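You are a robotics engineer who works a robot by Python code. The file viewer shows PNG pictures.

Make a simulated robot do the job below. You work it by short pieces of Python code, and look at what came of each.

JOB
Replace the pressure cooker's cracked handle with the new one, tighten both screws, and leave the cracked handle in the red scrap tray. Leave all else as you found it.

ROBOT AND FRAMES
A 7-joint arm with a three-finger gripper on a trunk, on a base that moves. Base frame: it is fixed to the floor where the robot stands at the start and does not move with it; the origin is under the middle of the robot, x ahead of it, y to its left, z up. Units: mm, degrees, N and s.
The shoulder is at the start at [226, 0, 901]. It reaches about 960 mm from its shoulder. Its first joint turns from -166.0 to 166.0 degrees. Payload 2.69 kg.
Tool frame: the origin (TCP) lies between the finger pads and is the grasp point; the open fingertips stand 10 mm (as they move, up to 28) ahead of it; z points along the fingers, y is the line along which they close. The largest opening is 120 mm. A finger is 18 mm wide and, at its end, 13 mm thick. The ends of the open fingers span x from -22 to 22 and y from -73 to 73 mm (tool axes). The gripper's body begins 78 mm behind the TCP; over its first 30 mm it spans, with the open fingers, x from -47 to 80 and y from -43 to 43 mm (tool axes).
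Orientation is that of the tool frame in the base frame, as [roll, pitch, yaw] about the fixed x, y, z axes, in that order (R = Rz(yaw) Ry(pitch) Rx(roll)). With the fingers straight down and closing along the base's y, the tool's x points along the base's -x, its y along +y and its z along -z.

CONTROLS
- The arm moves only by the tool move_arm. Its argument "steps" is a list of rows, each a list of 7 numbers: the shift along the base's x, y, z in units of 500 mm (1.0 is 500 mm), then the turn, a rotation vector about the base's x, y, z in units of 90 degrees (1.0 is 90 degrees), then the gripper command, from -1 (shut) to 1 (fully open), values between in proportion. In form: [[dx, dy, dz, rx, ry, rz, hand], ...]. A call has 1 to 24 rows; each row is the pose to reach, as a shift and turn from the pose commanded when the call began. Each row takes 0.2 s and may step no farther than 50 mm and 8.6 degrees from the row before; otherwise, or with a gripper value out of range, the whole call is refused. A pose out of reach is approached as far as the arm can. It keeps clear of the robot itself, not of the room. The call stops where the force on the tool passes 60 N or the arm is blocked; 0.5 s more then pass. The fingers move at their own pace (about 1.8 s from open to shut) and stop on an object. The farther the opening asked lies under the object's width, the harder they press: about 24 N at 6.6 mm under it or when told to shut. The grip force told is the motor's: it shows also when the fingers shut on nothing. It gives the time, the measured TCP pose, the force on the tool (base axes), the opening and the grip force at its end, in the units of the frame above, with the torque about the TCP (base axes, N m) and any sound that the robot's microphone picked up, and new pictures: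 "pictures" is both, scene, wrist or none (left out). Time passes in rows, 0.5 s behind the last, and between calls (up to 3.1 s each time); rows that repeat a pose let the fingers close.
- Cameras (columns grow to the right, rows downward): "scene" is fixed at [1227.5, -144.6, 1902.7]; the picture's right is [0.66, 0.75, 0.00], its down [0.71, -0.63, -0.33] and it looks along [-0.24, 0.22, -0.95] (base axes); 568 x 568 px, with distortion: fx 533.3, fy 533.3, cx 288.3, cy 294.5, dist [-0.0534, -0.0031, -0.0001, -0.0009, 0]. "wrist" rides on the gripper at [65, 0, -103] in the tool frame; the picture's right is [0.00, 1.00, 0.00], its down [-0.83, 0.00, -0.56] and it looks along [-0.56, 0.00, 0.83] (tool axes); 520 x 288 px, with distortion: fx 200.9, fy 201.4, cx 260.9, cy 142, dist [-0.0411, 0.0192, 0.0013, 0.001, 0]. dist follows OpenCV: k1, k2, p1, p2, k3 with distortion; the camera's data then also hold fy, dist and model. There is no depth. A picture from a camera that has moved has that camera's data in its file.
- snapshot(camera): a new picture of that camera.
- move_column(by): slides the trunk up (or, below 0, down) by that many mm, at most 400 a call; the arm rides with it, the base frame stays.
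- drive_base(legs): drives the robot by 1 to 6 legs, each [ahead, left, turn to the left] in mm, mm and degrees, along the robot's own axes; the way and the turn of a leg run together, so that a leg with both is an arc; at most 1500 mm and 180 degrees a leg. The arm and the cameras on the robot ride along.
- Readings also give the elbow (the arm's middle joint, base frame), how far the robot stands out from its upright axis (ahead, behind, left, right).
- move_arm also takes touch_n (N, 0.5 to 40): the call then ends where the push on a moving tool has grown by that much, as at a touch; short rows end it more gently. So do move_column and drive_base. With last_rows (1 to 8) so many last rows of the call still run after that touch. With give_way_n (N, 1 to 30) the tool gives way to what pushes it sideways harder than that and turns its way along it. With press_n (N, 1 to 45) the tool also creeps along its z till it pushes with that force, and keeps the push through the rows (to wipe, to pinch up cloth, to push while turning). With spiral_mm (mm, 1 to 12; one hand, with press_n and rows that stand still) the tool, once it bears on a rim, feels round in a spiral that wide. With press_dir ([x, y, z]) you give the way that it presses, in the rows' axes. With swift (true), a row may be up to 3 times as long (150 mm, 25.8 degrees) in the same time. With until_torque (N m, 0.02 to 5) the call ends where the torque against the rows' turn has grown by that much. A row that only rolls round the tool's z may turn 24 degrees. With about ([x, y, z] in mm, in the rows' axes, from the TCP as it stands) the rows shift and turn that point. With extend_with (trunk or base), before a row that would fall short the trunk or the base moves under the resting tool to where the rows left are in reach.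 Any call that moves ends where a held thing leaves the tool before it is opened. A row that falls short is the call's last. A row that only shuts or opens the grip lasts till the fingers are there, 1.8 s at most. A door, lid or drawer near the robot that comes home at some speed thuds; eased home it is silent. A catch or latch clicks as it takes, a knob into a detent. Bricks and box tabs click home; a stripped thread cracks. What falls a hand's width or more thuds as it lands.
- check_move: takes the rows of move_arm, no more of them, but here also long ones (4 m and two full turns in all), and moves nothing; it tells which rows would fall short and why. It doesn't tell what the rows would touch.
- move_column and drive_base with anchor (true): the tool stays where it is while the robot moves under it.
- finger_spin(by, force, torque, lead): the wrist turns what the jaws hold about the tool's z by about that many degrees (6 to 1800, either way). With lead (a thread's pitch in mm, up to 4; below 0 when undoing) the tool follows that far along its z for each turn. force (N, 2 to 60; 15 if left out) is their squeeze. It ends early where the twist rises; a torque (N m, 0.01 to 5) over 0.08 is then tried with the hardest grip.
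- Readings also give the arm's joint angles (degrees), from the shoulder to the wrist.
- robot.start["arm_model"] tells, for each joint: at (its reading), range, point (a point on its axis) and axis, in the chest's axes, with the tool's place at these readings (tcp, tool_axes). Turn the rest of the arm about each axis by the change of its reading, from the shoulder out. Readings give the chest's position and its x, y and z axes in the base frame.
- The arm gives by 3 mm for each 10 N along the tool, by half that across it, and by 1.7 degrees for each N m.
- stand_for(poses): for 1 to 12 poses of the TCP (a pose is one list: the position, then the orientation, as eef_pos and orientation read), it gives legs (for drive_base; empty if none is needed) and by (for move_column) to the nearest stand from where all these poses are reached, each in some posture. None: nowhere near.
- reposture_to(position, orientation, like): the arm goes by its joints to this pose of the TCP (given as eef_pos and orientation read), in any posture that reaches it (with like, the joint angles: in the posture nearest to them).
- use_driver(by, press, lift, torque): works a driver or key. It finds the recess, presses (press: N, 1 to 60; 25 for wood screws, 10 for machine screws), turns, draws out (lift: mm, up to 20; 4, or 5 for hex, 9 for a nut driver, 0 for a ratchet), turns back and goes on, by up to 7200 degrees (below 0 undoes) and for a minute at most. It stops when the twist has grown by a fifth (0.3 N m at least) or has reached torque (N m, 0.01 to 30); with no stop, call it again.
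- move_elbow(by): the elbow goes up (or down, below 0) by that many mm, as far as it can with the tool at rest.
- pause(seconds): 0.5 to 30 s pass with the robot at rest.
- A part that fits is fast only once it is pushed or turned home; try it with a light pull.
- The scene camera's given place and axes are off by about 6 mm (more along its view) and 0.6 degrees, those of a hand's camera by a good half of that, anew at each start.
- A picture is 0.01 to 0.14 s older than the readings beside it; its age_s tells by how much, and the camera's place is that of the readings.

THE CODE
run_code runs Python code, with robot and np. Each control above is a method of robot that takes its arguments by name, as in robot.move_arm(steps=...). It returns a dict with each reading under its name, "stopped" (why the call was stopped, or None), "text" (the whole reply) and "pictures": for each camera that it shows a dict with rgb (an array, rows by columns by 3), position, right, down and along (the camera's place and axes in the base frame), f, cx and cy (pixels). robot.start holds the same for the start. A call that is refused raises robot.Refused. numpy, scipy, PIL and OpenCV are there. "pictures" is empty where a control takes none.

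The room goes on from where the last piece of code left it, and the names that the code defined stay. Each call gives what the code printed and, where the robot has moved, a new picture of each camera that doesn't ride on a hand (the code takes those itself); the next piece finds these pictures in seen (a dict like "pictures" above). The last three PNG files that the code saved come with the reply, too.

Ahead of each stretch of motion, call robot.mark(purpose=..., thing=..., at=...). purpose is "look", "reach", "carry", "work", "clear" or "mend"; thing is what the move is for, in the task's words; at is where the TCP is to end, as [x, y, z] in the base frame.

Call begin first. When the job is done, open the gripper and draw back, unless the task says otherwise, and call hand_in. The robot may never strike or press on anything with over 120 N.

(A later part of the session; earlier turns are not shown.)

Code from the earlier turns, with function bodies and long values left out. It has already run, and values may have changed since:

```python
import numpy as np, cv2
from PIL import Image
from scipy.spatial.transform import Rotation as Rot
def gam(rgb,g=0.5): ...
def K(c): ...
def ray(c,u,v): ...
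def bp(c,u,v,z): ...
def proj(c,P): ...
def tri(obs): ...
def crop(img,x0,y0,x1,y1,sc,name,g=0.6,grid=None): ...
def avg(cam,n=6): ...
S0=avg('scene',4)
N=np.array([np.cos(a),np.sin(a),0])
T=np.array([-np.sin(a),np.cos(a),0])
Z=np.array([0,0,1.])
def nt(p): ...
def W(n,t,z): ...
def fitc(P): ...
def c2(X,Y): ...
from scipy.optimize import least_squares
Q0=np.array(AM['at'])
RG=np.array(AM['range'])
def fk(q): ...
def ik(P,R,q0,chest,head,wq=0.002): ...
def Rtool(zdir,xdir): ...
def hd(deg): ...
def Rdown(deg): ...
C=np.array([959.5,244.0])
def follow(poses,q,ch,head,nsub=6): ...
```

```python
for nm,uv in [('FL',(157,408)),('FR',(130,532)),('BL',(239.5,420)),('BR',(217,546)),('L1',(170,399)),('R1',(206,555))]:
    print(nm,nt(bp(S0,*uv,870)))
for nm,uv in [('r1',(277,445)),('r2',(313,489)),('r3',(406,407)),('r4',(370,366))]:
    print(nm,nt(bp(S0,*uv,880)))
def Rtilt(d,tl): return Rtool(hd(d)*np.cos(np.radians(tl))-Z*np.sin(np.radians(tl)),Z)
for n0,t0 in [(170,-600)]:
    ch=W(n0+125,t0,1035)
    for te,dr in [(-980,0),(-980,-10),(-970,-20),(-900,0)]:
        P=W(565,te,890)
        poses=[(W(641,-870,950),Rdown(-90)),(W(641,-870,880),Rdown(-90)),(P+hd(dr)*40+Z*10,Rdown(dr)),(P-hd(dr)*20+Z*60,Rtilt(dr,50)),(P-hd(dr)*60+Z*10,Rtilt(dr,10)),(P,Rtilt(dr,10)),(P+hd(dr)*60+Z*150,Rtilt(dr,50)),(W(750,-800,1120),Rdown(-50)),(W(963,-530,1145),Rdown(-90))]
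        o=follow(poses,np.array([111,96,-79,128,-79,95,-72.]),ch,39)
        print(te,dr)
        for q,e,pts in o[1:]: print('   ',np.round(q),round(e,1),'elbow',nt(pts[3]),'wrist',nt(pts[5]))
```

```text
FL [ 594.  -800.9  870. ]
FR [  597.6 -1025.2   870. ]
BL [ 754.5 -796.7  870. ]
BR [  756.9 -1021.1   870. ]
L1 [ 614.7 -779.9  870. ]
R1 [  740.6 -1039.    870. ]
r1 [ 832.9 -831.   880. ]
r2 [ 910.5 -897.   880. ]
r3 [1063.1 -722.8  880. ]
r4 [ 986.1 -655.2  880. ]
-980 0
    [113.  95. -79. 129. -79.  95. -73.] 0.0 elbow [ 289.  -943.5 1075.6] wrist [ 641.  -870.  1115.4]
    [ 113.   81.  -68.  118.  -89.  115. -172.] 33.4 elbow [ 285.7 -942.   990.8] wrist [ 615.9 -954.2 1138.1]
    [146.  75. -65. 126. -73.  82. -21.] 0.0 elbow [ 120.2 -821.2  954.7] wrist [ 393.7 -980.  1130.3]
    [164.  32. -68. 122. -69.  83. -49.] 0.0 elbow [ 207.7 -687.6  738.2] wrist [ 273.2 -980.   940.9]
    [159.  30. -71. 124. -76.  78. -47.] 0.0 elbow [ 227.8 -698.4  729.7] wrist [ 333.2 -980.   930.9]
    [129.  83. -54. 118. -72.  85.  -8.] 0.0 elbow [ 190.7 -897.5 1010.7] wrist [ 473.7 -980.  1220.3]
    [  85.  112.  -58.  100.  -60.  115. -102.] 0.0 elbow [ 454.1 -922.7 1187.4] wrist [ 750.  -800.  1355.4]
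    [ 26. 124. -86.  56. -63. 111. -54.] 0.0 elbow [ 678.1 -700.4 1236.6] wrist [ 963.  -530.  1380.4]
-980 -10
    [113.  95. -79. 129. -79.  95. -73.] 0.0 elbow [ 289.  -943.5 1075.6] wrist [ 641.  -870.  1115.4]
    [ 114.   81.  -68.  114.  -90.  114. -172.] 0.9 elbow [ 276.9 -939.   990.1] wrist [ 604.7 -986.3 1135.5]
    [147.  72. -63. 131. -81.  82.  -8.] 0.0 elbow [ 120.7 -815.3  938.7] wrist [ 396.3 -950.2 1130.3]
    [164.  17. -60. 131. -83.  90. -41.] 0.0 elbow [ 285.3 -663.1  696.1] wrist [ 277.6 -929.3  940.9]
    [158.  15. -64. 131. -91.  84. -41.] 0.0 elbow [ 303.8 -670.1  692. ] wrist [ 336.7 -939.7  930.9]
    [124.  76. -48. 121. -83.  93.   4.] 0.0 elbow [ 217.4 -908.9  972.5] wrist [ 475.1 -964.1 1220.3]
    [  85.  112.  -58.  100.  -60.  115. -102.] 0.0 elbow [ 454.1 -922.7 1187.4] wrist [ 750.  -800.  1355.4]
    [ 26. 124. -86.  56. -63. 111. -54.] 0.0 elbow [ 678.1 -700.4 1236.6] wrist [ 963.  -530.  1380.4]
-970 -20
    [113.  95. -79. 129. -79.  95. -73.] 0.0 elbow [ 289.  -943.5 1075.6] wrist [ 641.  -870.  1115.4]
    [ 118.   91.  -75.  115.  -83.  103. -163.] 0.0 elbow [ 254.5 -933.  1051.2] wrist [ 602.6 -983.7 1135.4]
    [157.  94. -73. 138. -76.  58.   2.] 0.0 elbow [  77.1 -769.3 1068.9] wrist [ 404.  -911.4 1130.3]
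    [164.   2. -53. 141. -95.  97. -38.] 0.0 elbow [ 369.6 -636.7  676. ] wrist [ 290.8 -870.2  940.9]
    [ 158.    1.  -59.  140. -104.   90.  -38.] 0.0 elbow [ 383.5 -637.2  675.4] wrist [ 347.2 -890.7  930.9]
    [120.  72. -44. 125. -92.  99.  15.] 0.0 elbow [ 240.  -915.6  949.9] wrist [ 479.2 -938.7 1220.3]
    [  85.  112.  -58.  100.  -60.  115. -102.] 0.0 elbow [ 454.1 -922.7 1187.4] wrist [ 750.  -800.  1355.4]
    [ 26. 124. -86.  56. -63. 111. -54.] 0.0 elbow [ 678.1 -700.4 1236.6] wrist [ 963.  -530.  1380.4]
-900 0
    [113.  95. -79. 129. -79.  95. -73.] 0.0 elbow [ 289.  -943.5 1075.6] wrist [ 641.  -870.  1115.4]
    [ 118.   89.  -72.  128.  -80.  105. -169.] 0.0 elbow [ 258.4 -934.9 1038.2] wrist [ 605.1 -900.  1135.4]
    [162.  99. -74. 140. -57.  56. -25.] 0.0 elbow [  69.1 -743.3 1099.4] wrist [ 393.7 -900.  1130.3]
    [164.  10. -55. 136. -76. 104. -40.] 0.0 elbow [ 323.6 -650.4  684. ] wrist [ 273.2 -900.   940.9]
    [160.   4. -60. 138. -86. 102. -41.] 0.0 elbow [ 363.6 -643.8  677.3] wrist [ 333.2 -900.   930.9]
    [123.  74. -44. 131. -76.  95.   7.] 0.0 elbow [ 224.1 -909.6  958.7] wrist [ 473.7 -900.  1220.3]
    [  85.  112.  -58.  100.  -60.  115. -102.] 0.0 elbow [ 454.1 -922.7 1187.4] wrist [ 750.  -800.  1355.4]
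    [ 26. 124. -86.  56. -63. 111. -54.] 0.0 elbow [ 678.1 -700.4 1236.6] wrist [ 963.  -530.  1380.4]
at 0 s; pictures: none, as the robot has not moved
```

```python
def ik_el(P,R,q0,chest,head,elz):
    Rc=Rot.from_euler('z',head,degrees=True).as_matrix()
    Pl=Rc.T@(P-chest);Rl=Rc.T@R
    def f(q):
        p,r,pts=fk(q)
        return np.r_[p-Pl,Rot.from_matrix(r@Rl.T).as_rotvec()*300,0.02*(pts[3][2]+chest[2]-elz),1e-4*(q-q0)]
    s=least_squares(f,np.clip(q0,RG[:,0]+.01,RG[:,1]-.01),bounds=(RG[:,0],RG[:,1]))
    p,r,pts=fk(s.x)
    return s.x,np.linalg.norm(s.fun[:6]),(pts@Rc.T+chest)
ch=W(170+125,-600,1035)
for nm,P,d in [('front',W(565,-990,893),0),('front20',W(565,-1000,893),20),('far0',W(730,-950,893),0),('far20',W(730,-980,893),20),('far-20',W(730,-900,893),-20),('red',W(853,-883,900),45),('red20',W(860,-880,900),25)]:
    print(nm)
    for ez in (1000,1080,1160,1240):
        q,e,pts=ik_el(P,Rtilt(d,12),np.array([120,90,-100,110,0,60,-110.]),ch,39,ez)
        print('   ',np.round(q),round(e,1),'elbow',nt(pts[3]),'wrist',nt(pts[5]))
```

```text
front
    [ 161.   86. -103.  123.  -20.   36.  -87.] 0.0 elbow [  68.6 -752.  1000. ] wrist [ 334.7 -990.   941.9]
    [ 156.   99. -111.  123.    8.   34. -112.] 0.0 elbow [  80.5 -772.9 1080. ] wrist [ 334.7 -990.   941.9]
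    [ 149.  113. -121.  123.   36.   40. -136.] 0.0 elbow [ 119.3 -798.  1160. ] wrist [ 334.7 -990.   941.9]
    [ 140.  124. -133.  123.   53.   50. -150.] 0.0 elbow [ 172.  -819.6 1216.4] wrist [ 334.7 -990.   941.9]
front20
    [ 149.   85. -100.  106.  -16.   61.  -93.] 0.0 elbow [ 106.9 -816.  1000. ] wrist [  348.6 -1078.7   941.9]
    [ 145.   99. -111.  106.    3.   59. -110.] 0.0 elbow [ 122. -833. 1080.] wrist [  348.6 -1078.7   941.9]
    [ 137.  114. -126.  106.   24.   63. -128.] 0.0 elbow [ 168.7 -853.1 1160. ] wrist [  348.6 -1078.7   941.9]
    [ 125.  124. -143.  106.   40.   71. -141.] 0.0 elbow [ 232.1 -869.5 1213. ] wrist [  348.6 -1078.7   941.9]
far0
    [ 138.   86. -104.  128.  -39.    9.  -64.] 0.0 elbow [ 152.7 -866.3 1000. ] wrist [ 499.7 -950.   941.9]
    [ 134.   99. -111.  128.   54.   11. -152.] 0.0 elbow [ 172.5 -881.6 1080. ] wrist [ 499.7 -950.   941.9]
    [ 127.  113. -120.  128.   80.   26. -171.] 0.0 elbow [ 217.6 -889.4 1160. ] wrist [ 499.7 -950.   941.9]
    [ 124.  117. -124.  128.   83.   31. -172.] 0.3 elbow [ 237.  -889.7 1183.2] wrist [ 499.7 -950.3  942. ]
far20
    [ 129.   85. -100.  107.  -16.   40.  -89.] 0.0 elbow [ 194.3 -899.  1000. ] wrist [  513.6 -1058.8   941.9]
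    [ 126.   99. -111.  107.   12.   40. -111.] 0.0 elbow [ 214.2 -910.1 1080. ] wrist [  513.6 -1058.7   941.9]
    [ 118.  114. -125.  107.   39.   47. -133.] 0.0 elbow [ 264.4 -913.3 1160. ] wrist [  513.6 -1058.7   941.9]
    [ 106.  124. -142.  107.   57.   58. -145.] 0.0 elbow [ 328.4 -907.6 1213.4] wrist [  513.6 -1058.7   941.9]
far-20
    [ 136.   86. -110.  147.   -9.  -33.  -94.] 3.9 elbow [ 161.1 -873.7  999.8] wrist [ 514.6 -825.4  940.3]
    [ 130.   99. -115.  147.  -24.  -37.  -70.] 3.9 elbow [ 187.5 -893.  1079. ] wrist [ 514.6 -825.4  940.3]
    [ 123.  113. -121.  147.  -36.  -45.  -50.] 3.9 elbow [ 236.2 -900.6 1158.6] wrist [ 514.6 -825.4  940.3]
    [ 114.  124. -130.  147.  -41.  -53.  -36.] 4.0 elbow [ 293.2 -895.2 1217.7] wrist [ 514.6 -825.4  940.3]
red
    [104.  85. -98.  94. -15.  53. -91.] 0.0 elbow [ 343.4 -956.3 1000. ] wrist [  690.2 -1045.8   948.9]
    [ 100.   99. -112.   94.   10.   53. -109.] 0.0 elbow [ 364.8 -957.7 1080. ] wrist [  690.2 -1045.8   948.9]
    [  91.  114. -130.   94.   37.   59. -128.] 0.0 elbow [ 416.6 -938.8 1160. ] wrist [  690.2 -1045.8   948.9]
    [  80.  122. -147.   94.   53.   68. -138.] 0.0 elbow [ 467.8 -912.9 1201.4] wrist [  690.2 -1045.8   948.9]
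red20
    [ 112.   85. -100.  111.  -21.   25.  -81.] 0.0 elbow [ 294.6 -945.8 1000. ] wrist [ 651.3 -977.3  948.9]
    [ 108.   99. -110.  111.   21.   25. -116.] 0.0 elbow [ 315.3 -950.  1080. ] wrist [ 651.3 -977.3  948.9]
    [ 101.  113. -123.  111.   54.   34. -142.] 0.0 elbow [ 360.2 -937.7 1160. ] wrist [ 651.3 -977.3  948.9]
    [  91.  124. -137.  111.   71.   47. -152.] 0.0 elbow [ 414.7 -913.2 1214.9] wrist [ 651.3 -977.3  948.9]
at 0 s; pictures: none, as the robot has not moved
```

```python
ST={'r':robot.start,'g':120.}
def upd(r,show=True):
    ST['r']=r
    if show:
        P,R=pose()
        print('t',r.get('t'),'stop',r['stopped'],'P',nt(P),'z',np.round([R[:,2]@N,R[:,2]@T,R[2,2]],3),'x',np.round([R[:,0]@N,R[:,0]@T,R[2,0]],3),'F',nt(r['ft_force']),'M',np.round([np.dot(r['wrist_torque'],N),np.dot(r['wrist_torque'],T),r['wrist_torque'][2]],2),'w',r['grip_width'],r['grip_force'],'q',r['joint angles'],'el',nt(r['elbow']))
        known={'stopped','text','t','eef_pos','orientation','ft_force','wrist_torque','grip_width','grip_force','joint angles','elbow','trunk travel left (down, up)','robot x, y, heading','stands out','chest position','chest axes','pictures'}
        ex={k:v for k,v in r.items() if k not in known}
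        if ex: print('   extra',ex)
    return r
def pose():
    r=ST['r'];return np.array(r['eef_pos'],float),Rot.from_euler('xyz',r['orientation'],degrees=True).as_matrix()
def G(w): return float(np.clip(w/60.-1,-1,1))
robot.mark(purpose='reach',thing='screwdriver',at=list(W(641,-870,880)))
r=upd(robot.move_column(by=135))
print(r['trunk travel left (down, up)'],r['chest position'])
x,y,h=r['robot x, y, heading']
tg=W(165,-520,0)[:2]-[x,y];th=np.radians(19-h)
v=Rot.from_euler('z',-(np.radians(h)+th/2)).as_matrix()[:2,:2]@tg/(np.sin(th/2)/(th/2))
print(tg,v)
r=upd(robot.drive_base(legs=[[float(v[0]),float(v[1]),float(np.degrees(th))]]))
print(r['text']);print(nt(list(r['robot x, y, heading'][:2])+[0]))
W1=avg('wrist',4);crop(W1,0,0,520,288,2.6,'w.png',0.5,20)
```

```text
t 2.2 stop None P [ 453.5 -205.  1194.1] z [ 0.  0. -1.] x [-0.777  0.629  0.   ] F [0.2 0.2 0.4] M [0.01 0.01 0.01] w 119.9 0.0 q [45.1, 122.8, -43.8, 106.8, -40.0, 115.1, -92.1] el [ 231.3 -426.7 1251.3]
[-613.0, 0.0] [126.3, -0.2, 1034.7]
[ 454.77568699 -299.87803543] [ 400.87884531 -372.5295955 ]
t 5.9 stop None P [ 662.9 -552.1 1194.1] z [-0. -0. -1.] x [-0.943  0.332 -0.   ] F [ 0.  -0.1 -0.5] M [ 0.02 -0.01  0.03] w 119.9 0.1 q [45.0, 122.9, -43.8, 106.7, -39.9, 115.2, -92.1] el [ 526.4 -833.9 1252.9]
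t: 5.9
eef_pos: [862.6, -11.9, 1194.1]
orientation: [-180.0, 0.0, -160.4]
ft_force: [0.1, -0.1, -0.5]
wrist_torque: [0.02, 0.0, 0.03]
grip_width: 119.9
grip_force: 0.1
joint angles: [45.0, 122.9, -43.8, 106.7, -39.9, 115.2, -92.1]
elbow: [933.9, -316.8, 1252.9]
trunk travel left (down, up): [-612.0, 1.0]
robot x, y, heading: [448.2, -291.6, 19.5]
stands out: [535.0, 306.0, 306.0, 306.0]
chest position: [569.8, -249.2, 1035.4]
chest axes: [[0.9419, 0.3359, -0.0001], [-0.3359, 0.9419, 0.0001], [0.0002, 0.0, 1.0]]
[ 164.8 -508.7    0. ]
at 6 s; pictures: scene, w.png
```

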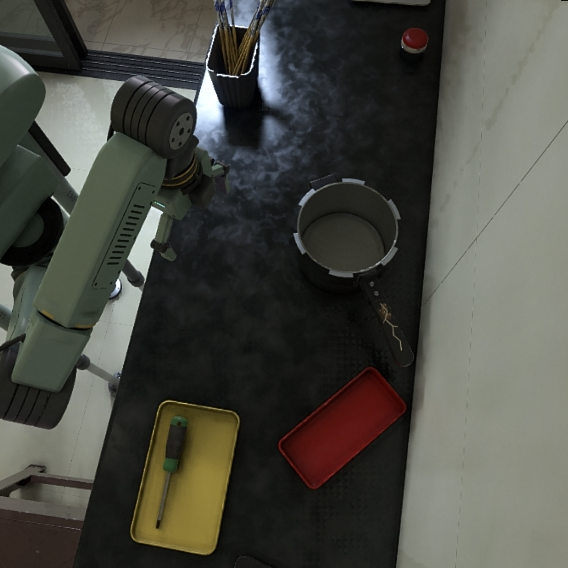

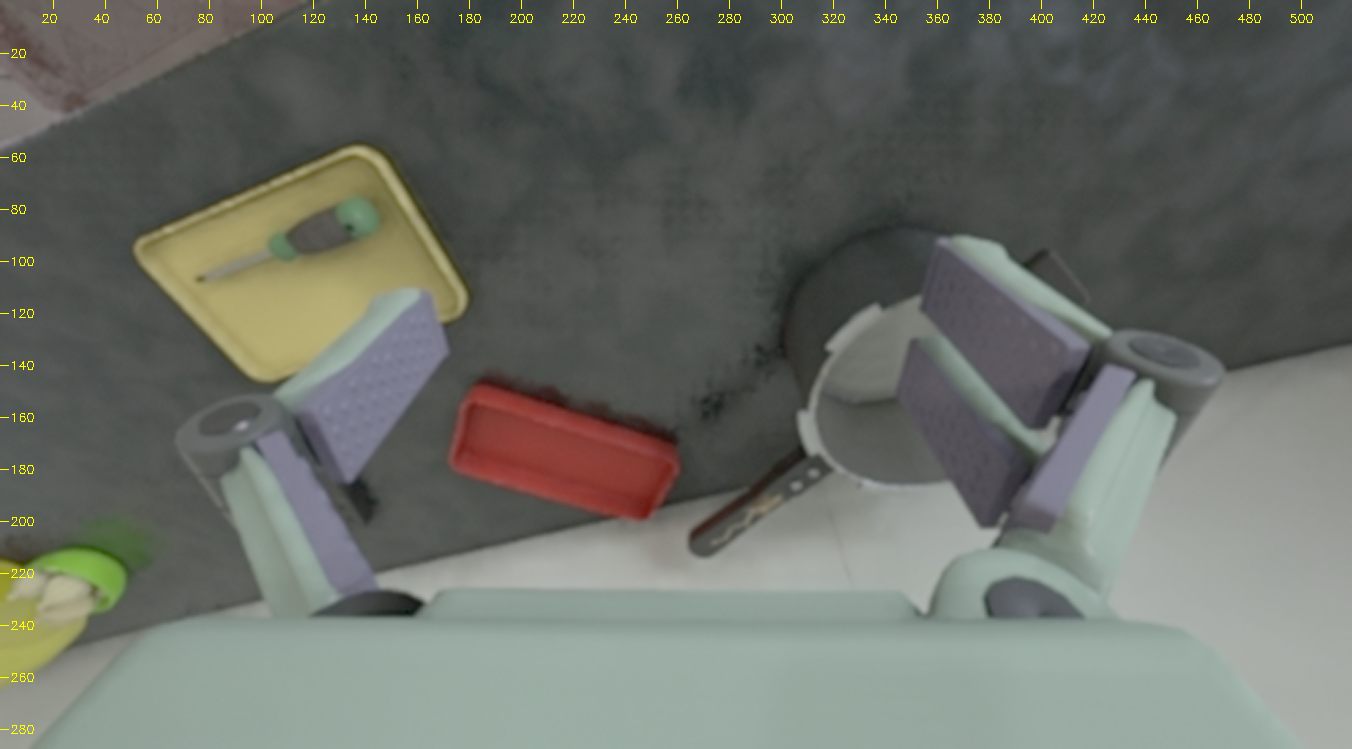

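```python
W1=avg('wrist',8)
crop(W1,255,140,355,225,12,'a.png',0.6,10)
crop(W1,45,45,190,155,9,'b.png',0.7,10)
crop(W1,110,135,270,210,8,'c.png',0.6,10)
```

```text
at 6 s; pictures: a.png, b.png, c.png
```

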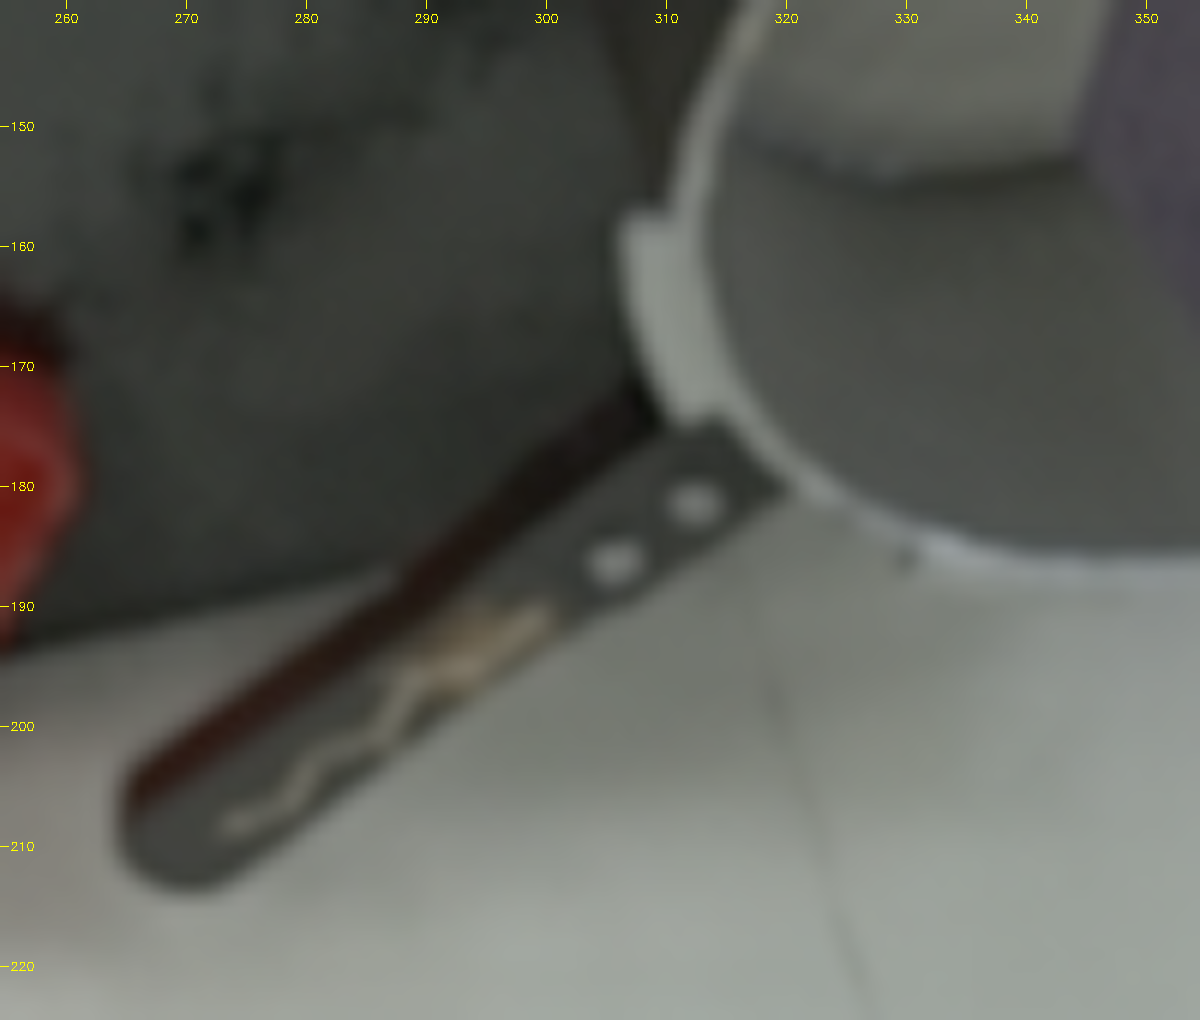

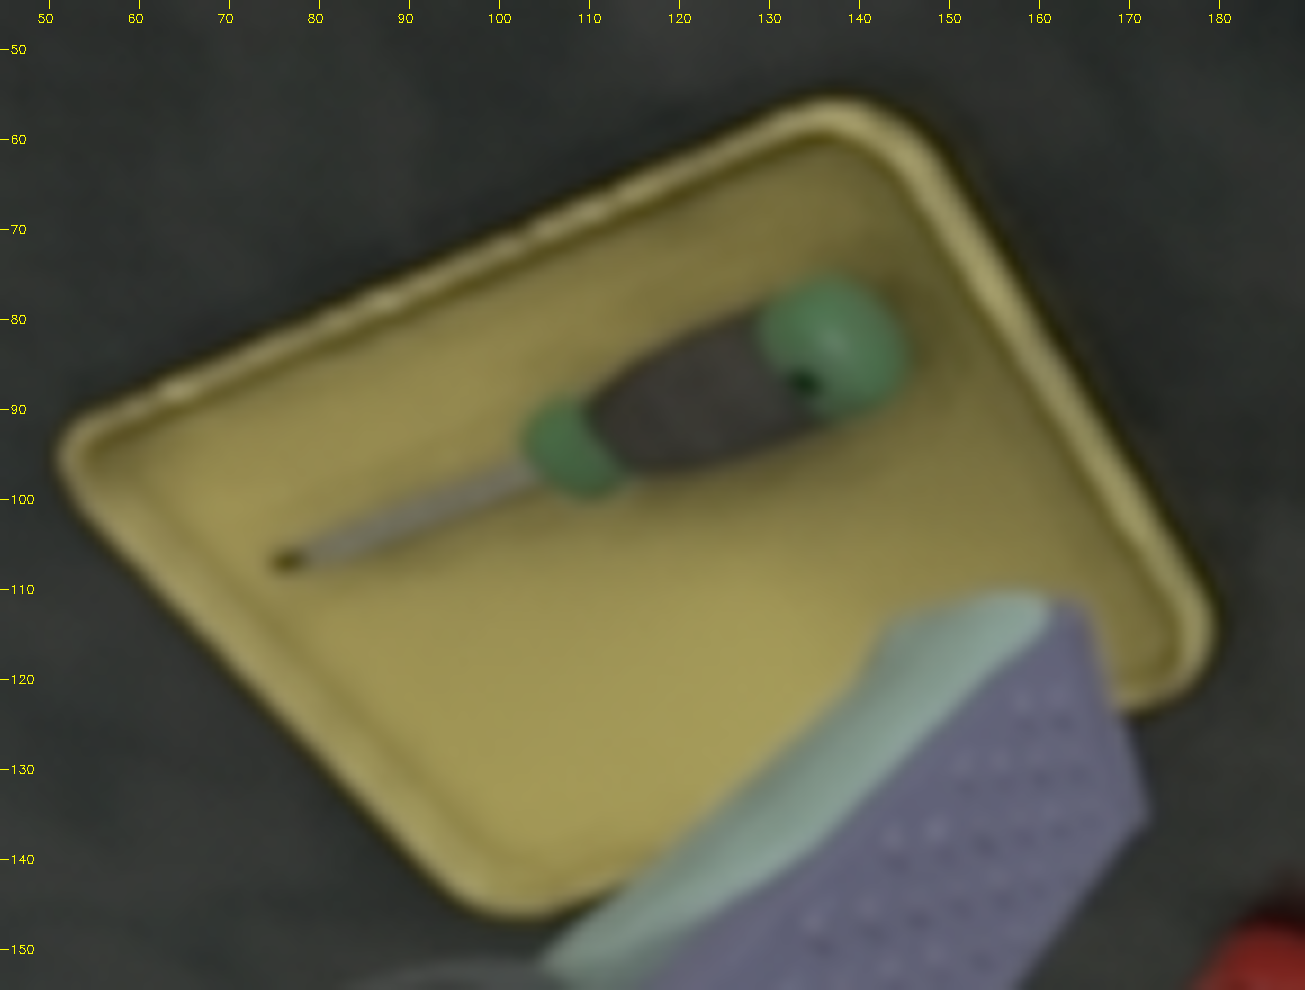

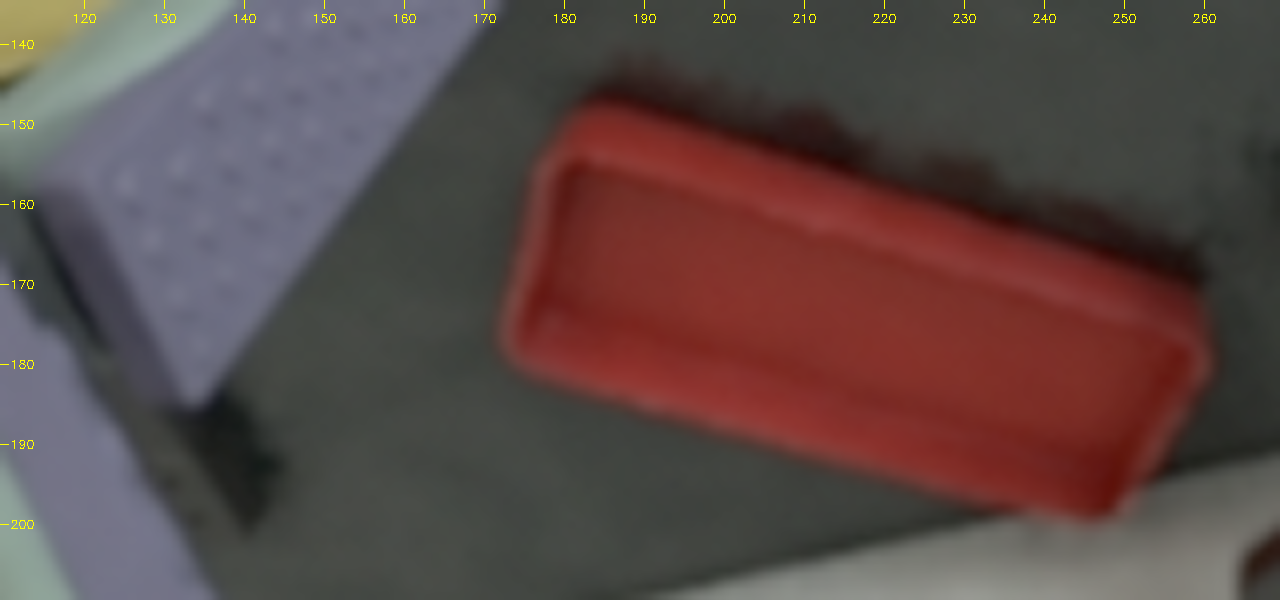

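```python
for nm,a_,b_ in [('s1',(371.3,283.3),(312.3,181.5)),('s2',(375.7,293),(305.7,186.3)),('crack end',(400.8,350),(273,208.3)),('hole',(178.7,423.3),(133.8,87)),('tip',(157,527.5),(75.3,107.2)),
   ('yFL',(162,403),(139,58)),('yFR',(133,537.5),(52.8,93.5)),('yBL',(236.5,414.5),(177.5,117)),('yBR',(213,551.5),(99,144)),
   ('r1',(279,445),(180,154)),('r2',(313.5,487.5),(173.5,178)),('r3',(405,407),(247,198.5)),('r4',(370,367.5),(259,178))]:
    P,res=tri([(S0,*a_),(W1,*b_)]);print(nm,nt(P),res)
for z in (850,860,870,880):
    print(z,'wall',nt(bp(W1,200,206.5,z)),nt(bp(W1,280,188.5,z)),nt(bp(W1,500,136,z)),nt(bp(S0,421,300,z)),'edge',nt(bp(W1,60,27,z)),nt(bp(S0,133,330,z)))
print(nt(bp(W1,140,198,865)))
```

```text
s1 [ 958.4 -522.6  964.8] [5.01 5.01]
s2 [ 968.6 -540.5  965. ] [4.97 4.97]
crack end [1026.  -639.1  959.8] [4.52 4.52]
hole [ 643.7 -824.1  890.6] [2.47 2.47]
tip [  639.6 -1011.1   861.4] [2.6 2.6]
yFL [ 599.1 -790.5  869.2] [2. 2.]
yFR [  597.9 -1036.1   857.2] [4.17 4.17]
yBL [ 743.7 -788.8  866. ] [3.25 3.25]
yBR [  745.6 -1034.6   862. ] [5.66 5.66]
r1 [ 834.2 -832.3  880.9] [3.03 3.03]
r2 [ 906.7 -897.7  878.2] [5.51 5.51]
r3 [1057.8 -727.9  877.7] [6.23 6.23]
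r4 [ 983.3 -662.9  881.6] [5.13 5.13]
850 wall [1068.2 -913.8  850. ] [1072.8 -629.   850. ] [1075.5  -18.2  850. ] [1079.3 -492.6  850. ] edge [ 497.2 -913.4  850. ] [ 502.2 -653.6  850. ]
860 wall [1057.7 -905.2  860. ] [1062.3 -626.8  860. ] [1064.9  -29.7  860. ] [1077.3 -496.3  860. ] edge [ 499.5 -904.9  860. ] [ 505.6 -655.8  860. ]
870 wall [1047.3 -896.6  870. ] [1051.8 -624.6  870. ] [1054.3  -41.1  870. ] [1075.2 -500.1  870. ] edge [ 501.9 -896.3  870. ] [ 509.1 -658.   870. ]
880 wall [1036.9 -888.1  880. ] [1041.3 -622.4  880. ] [1043.8  -52.5  880. ] [1073.1 -503.8  880. ] edge [ 504.2 -887.8  880. ] [ 512.5 -660.2  880. ]
[  952.6 -1066.8   865. ]
at 6 s; pictures: none, as the robot has not moved
```

```python
from scipy.spatial.transform import Slerp
from scipy.interpolate import PchipInterpolator
def plan(wps,ds=42.,da=8.2,ease=True,start=None,g0=None):
    """wps: list of (P,R,opening or None). returns list of (P,R,w) rows along a smooth path"""
    P0,R0=start if start is not None else pose()
    Ps=[P0];Rs=[R0];gs=[ST['g'] if g0 is None else g0];s=[0.]
    for P,R,g in wps:
        R=Rs[-1] if R is None else R;P=Ps[-1] if P is None else np.array(P,float)
        ang=np.degrees(Rot.from_matrix(R@Rs[-1].T).magnitude())
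        s.append(s[-1]+max(np.linalg.norm(P-Ps[-1])/ds,ang/da,1e-3));Ps.append(P);Rs.append(R);gs.append(gs[-1] if g is None else g)
    s=np.array(s);fP=PchipInterpolator(s,np.array(Ps));fR=Slerp(s,Rot.from_matrix(np.array(Rs)))
    u=np.linspace(0,s[-1],800);PP=fP(u);RR=fR(u)
    c=np.maximum(np.linalg.norm(np.diff(PP,axis=0),axis=1)/ds,np.degrees((RR[1:]*RR[:-1].inv()).magnitude())/da)
    c=np.r_[0,np.cumsum(c+1e-9)];L=c[-1]
    if ease and L>1.2:
        n=int(np.ceil(L+1));wts=np.ones(n);wts[0]=.55;wts[-1]=.45
    else:
        n=int(np.ceil(L));wts=np.ones(n)
    cc=np.cumsum(wts)/wts.sum()*L;uu=np.clip(np.interp(cc,c,u),0,s[-1])
    return [(fP(x),fR(x).as_matrix(),float(np.interp(x,s,gs))) for x in uu]
def torows(pl,P0,R0):
    return [[*map(float,(P-P0)/500),*map(float,np.degrees(Rot.from_matrix(R@R0.T).as_rotvec())/90),G(g)] for P,R,g in pl]
def check(wps,start=None):
    P0,R0=pose();pl=[(np.array(P,float),R,60) for P,R,*_ in wps]
    return robot.check_move(steps=torows(pl,P0,R0))['text']
def go(wps,ds=42.,da=8.2,ease=True,show=True,**kw):
    pl=plan(wps,ds,da,ease);P0,R0=pose()
    while pl:
        k=min(24,len(pl))
        while np.degrees(Rot.from_matrix(pl[k-1][1]@R0.T).magnitude())>172 or any(np.degrees(Rot.from_matrix(p[1]@R0.T).magnitude())>172 for p in pl[:k]): k-=1
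        part,pl=pl[:k],pl[k:]
        r=robot.move_arm(steps=torows(part,P0,R0),**kw);ST['g']=part[-1][2];upd(r,show and (not pl or r['stopped'] is not None))
        if r['stopped']: break
        P0,R0=part[-1][:2]
    return r
A=(W(780,-890,1070),Rdown(-85),100)
print(check([A,(W(690,-900,1020),Rdown(-180)),(W(642,-856,960),Rdown(-270)),(W(642,-856,885),Rdown(-270)),(W(630,-950,940),Rdown(-200)),(W(605,-1028,900),Rdown(-135)),(W(540,-1090,960),Rtilt(110,60)),(W(540,-1090,905),Rtilt(45,10)),(W(593,-1041,885),Rtilt(45,10))]))
for z in (1150,1160,1165,1170,1175): print(z,check([(W(960,-525,z),Rdown(-90))]))
go([A])
W2=avg('wrist',6);crop(W2,0,0,520,288,2.6,'w.png',0.5,20)
```

```text
would fall short: row 3, 4, 5, 6, 8 (row 3: joint 6, 7 at its end (1 is at the shoulder); short by 25.0 mm and 78.0 degrees; another posture of the arm reaches the last pose; with extend_with the robot looks for a place from which the rows are in reach)
1150 every row is in reach
1160 every row is in reach
1165 every row is in reach
1170 every row is in reach
1175 would fall short: row 1 (row 1: joint 2, 6 at its end (1 is at the shoulder); short by 22.0 mm and 5.0 degrees; no clear posture reaches the last pose from here; it does with the base 100.0 mm ahead and 0.0 to the left; it does with the tool turned by [15.0, -2.0, 0.0] degrees about the base axes; with extend_with the robot looks for a place from which the rows are in reach)
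t 8.7 stop None P [ 776.6 -890.3 1069.5] z [-0.006  0.005 -1.   ] x [-0.087  0.996  0.005] F [ 0.3 -0.3  0.5] M [-0.03 -0.03 -0.03] w 100.5 0.0 q [64.8, 109.2, -69.1, 87.1, -70.2, 110.9, -85.0] el [ 447.2 -915.7 1166.5]
   extra {"joints allow a turn about the tool's z of": [110.0, -80.0]}
at 9 s; pictures: scene, w.png
```

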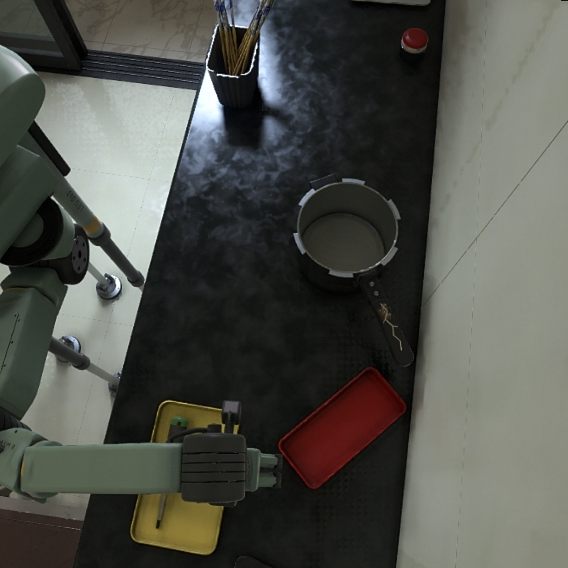

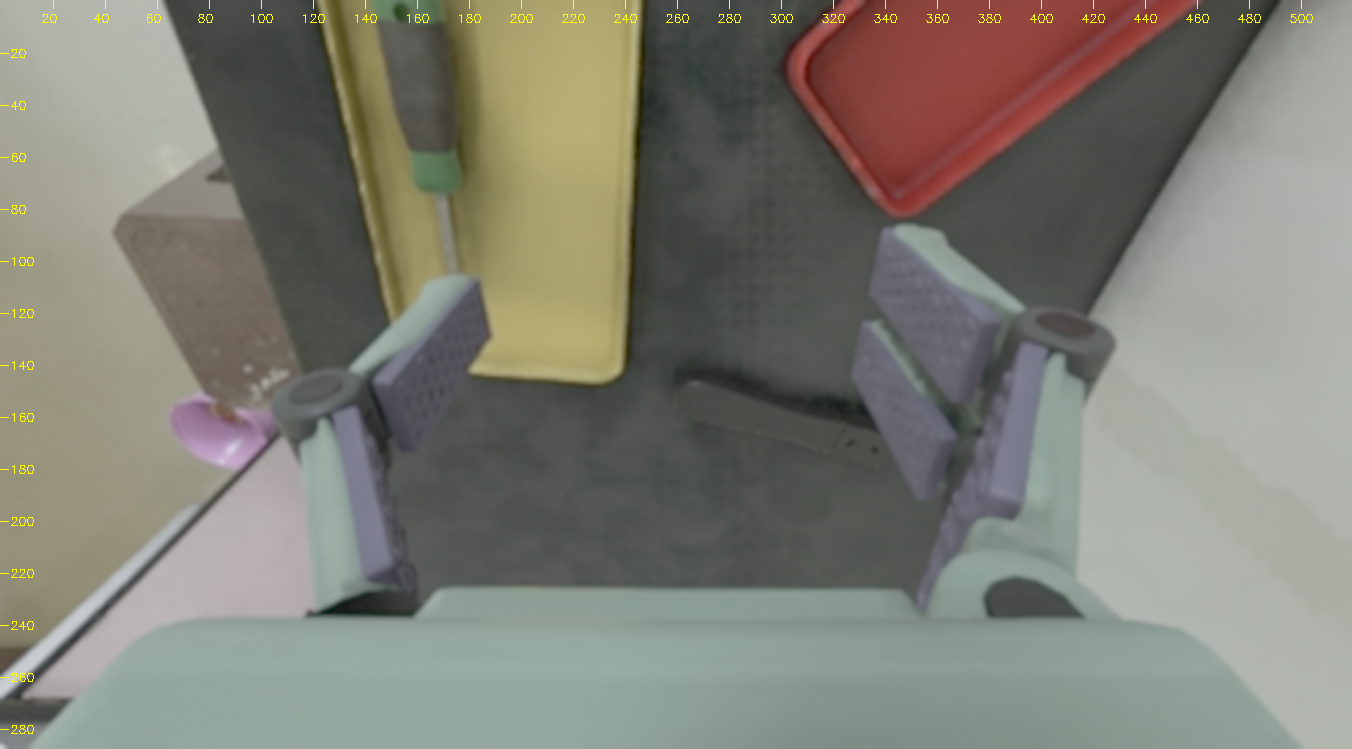

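```python
print(ST['r']['text'])
W2=avg('wrist',10)
im=W2['rgb'][125:200,245:365].astype(float)
im=np.clip((im-8)*3.2,0,255).astype(np.uint8)
Image.fromarray(cv2.resize(im,None,fx=11,fy=11,interpolation=cv2.INTER_CUBIC)).save('a.png')
crop(W2,115,0,255,150,8,'b.png',0.7,10)
P0,R0=pose()
for a_ in (100,120,150,185):
    print(a_,robot.check_move(steps=[[0,0,0,0,0,-a_/90,1]])['text'])
print(robot.check_move(steps=[[*((W(690,-900,1020)-P0)/500),0,0,-95/90,1],[*((W(642,-856,960)-P0)/500),0,0,-185/90,1],[*((W(642,-856,885)-P0)/500),0,0,-185/90,1]])['text'])
```

```text
t: 8.7
eef_pos: [1163.8, -203.2, 1069.5]
orientation: [-179.7, -0.3, 134.0]
ft_force: [0.4, 0.0, 0.5]
wrist_torque: [0.0, -0.04, -0.03]
grip_width: 100.5
grip_force: 0.0
joint angles: [64.8, 109.2, -69.1, 87.1, -70.2, 110.9, -85.0]
elbow: [923.8, -430.2, 1166.5]
joints allow a turn about the tool's z of: [110.0, -80.0]
trunk travel left (down, up): [-612.0, 1.0]
robot x, y, heading: [448.4, -291.7, 19.5]
stands out: [777.0, 306.0, 306.0, 358.0]
chest position: [569.1, -248.2, 1036.4]
chest axes: [[0.9419, 0.336, 0.0001], [-0.336, 0.9419, 0.0], [-0.0001, 0.0, 1.0]]
100 every row is in reach
120 every row is in reach
150 every row is in reach
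185 every row is in reach
every row is in reach
at 9 s; pictures: scene, a.png, b.png
```

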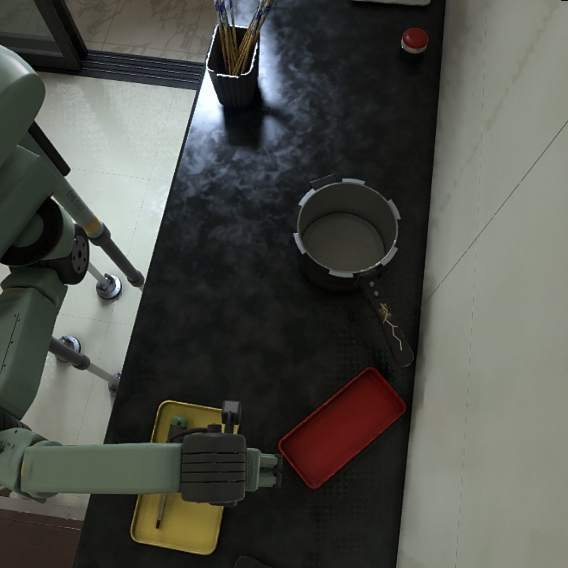

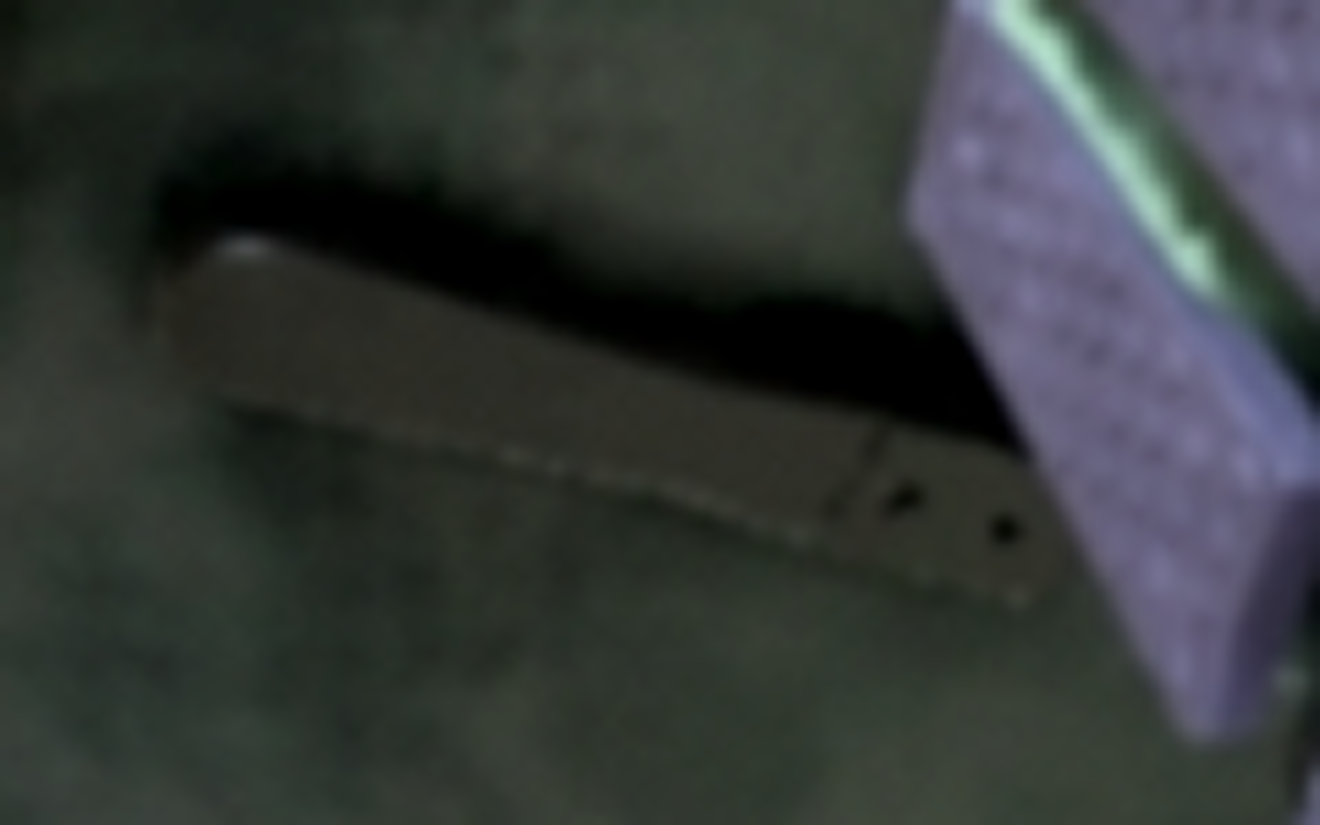

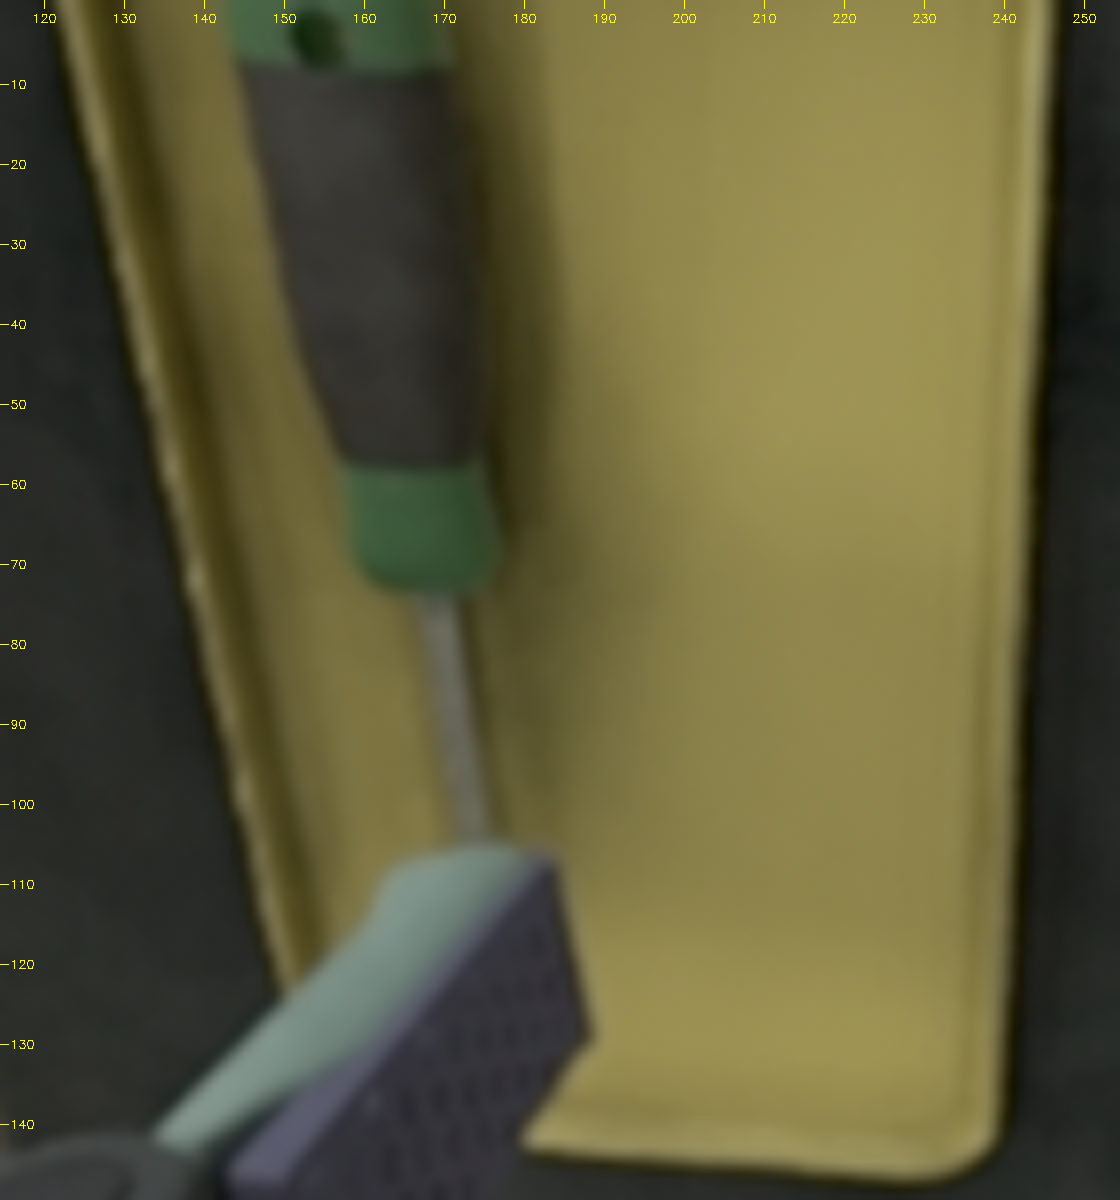

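```python
def chain(wps):
    # check_move with unwrapped rotation vectors
    P0,R0=pose();rows=[];prev=np.zeros(3)
    for P,R,*_ in wps:
        v=np.degrees(Rot.from_matrix(R@R0.T).as_rotvec());a_=np.linalg.norm(v)
        if a_>1:
            v2=v*(a_-360)/a_
            if np.linalg.norm(v2-prev)<np.linalg.norm(v-prev): v=v2
        prev=v;rows.append([*map(float,(np.array(P)-P0)/500),*map(float,v/90),0])
    return robot.check_move(steps=rows)['text']
def Rpitch(d,el,roll=0):
    # z points along hd(d), el degrees below level; x is "up/forward"
    e=np.radians(el);z=hd(d)*np.cos(e)-Z*np.sin(e);x=hd(d)*np.sin(e)+Z*np.cos(e)
    return Rtool(z,x)@Rot.from_euler('z',roll,degrees=True).as_matrix()
print(chain([(W(605,-1028,950),Rpitch(45,100)),(W(605,-1028,900),Rpitch(45,100)),(W(580,-1055,945),Rpitch(45,70)),(W(550,-1085,915),Rpitch(45,30,-8)),(W(545,-1089,897),Rpitch(45,10,-15)),(W(593,-1041,885),Rpitch(45,10,-15)),(W(600,-1030,990),Rpitch(45,25,-10)),(W(680,-900,1110),Rpitch(45,70)),(W(800,-700,1150),Rpitch(45,90)),(W(960,-525,1155),Rpitch(45,90))]))
go([(W(690,-880,1010),Rdown(-180),70)])
W3=avg('wrist',6);crop(W3,0,0,520,288,2.6,'a.png',0.6,20)
go([(W(642,-856,945),Rdown(-270),50)])
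W4=avg('wrist',6);crop(W4,0,0,520,288,2.6,'b.png',0.6,20)
```

```text
every row is in reach
t 11.9 stop None P [ 692.5 -879.9 1011.5] z [-0.003 -0.005 -1.   ] x [ 1.     0.    -0.003] F [ 0.3 -0.5  0.6] M [-0.01  0.02  0.01] w 74.1 0.1 q [83.5, 112.1, -73.0, 108.7, -63.8, 98.1, 11.1] el [ 338.7 -915.6 1182.3]
   extra {"joints allow a turn about the tool's z of": [10.0, -190.0]}
t 14.9 stop None P [ 642.9 -853.6  943.1] z [ 0. -0. -1.] x [-0.002 -1.     0.   ] F [-0.7 -0.5 -0.2] M [ 0.04 -0.   -0.04] w 49.4 0.0 q [92.4, 109.3, -76.0, 123.5, -66.4, 90.5, 104.4] el [ 286.2 -914.5 1164. ]
   extra {"joints allow a turn about the tool's z of": [20.0, -280.0]}
at 15 s; pictures: scene, a.png, b.png
```

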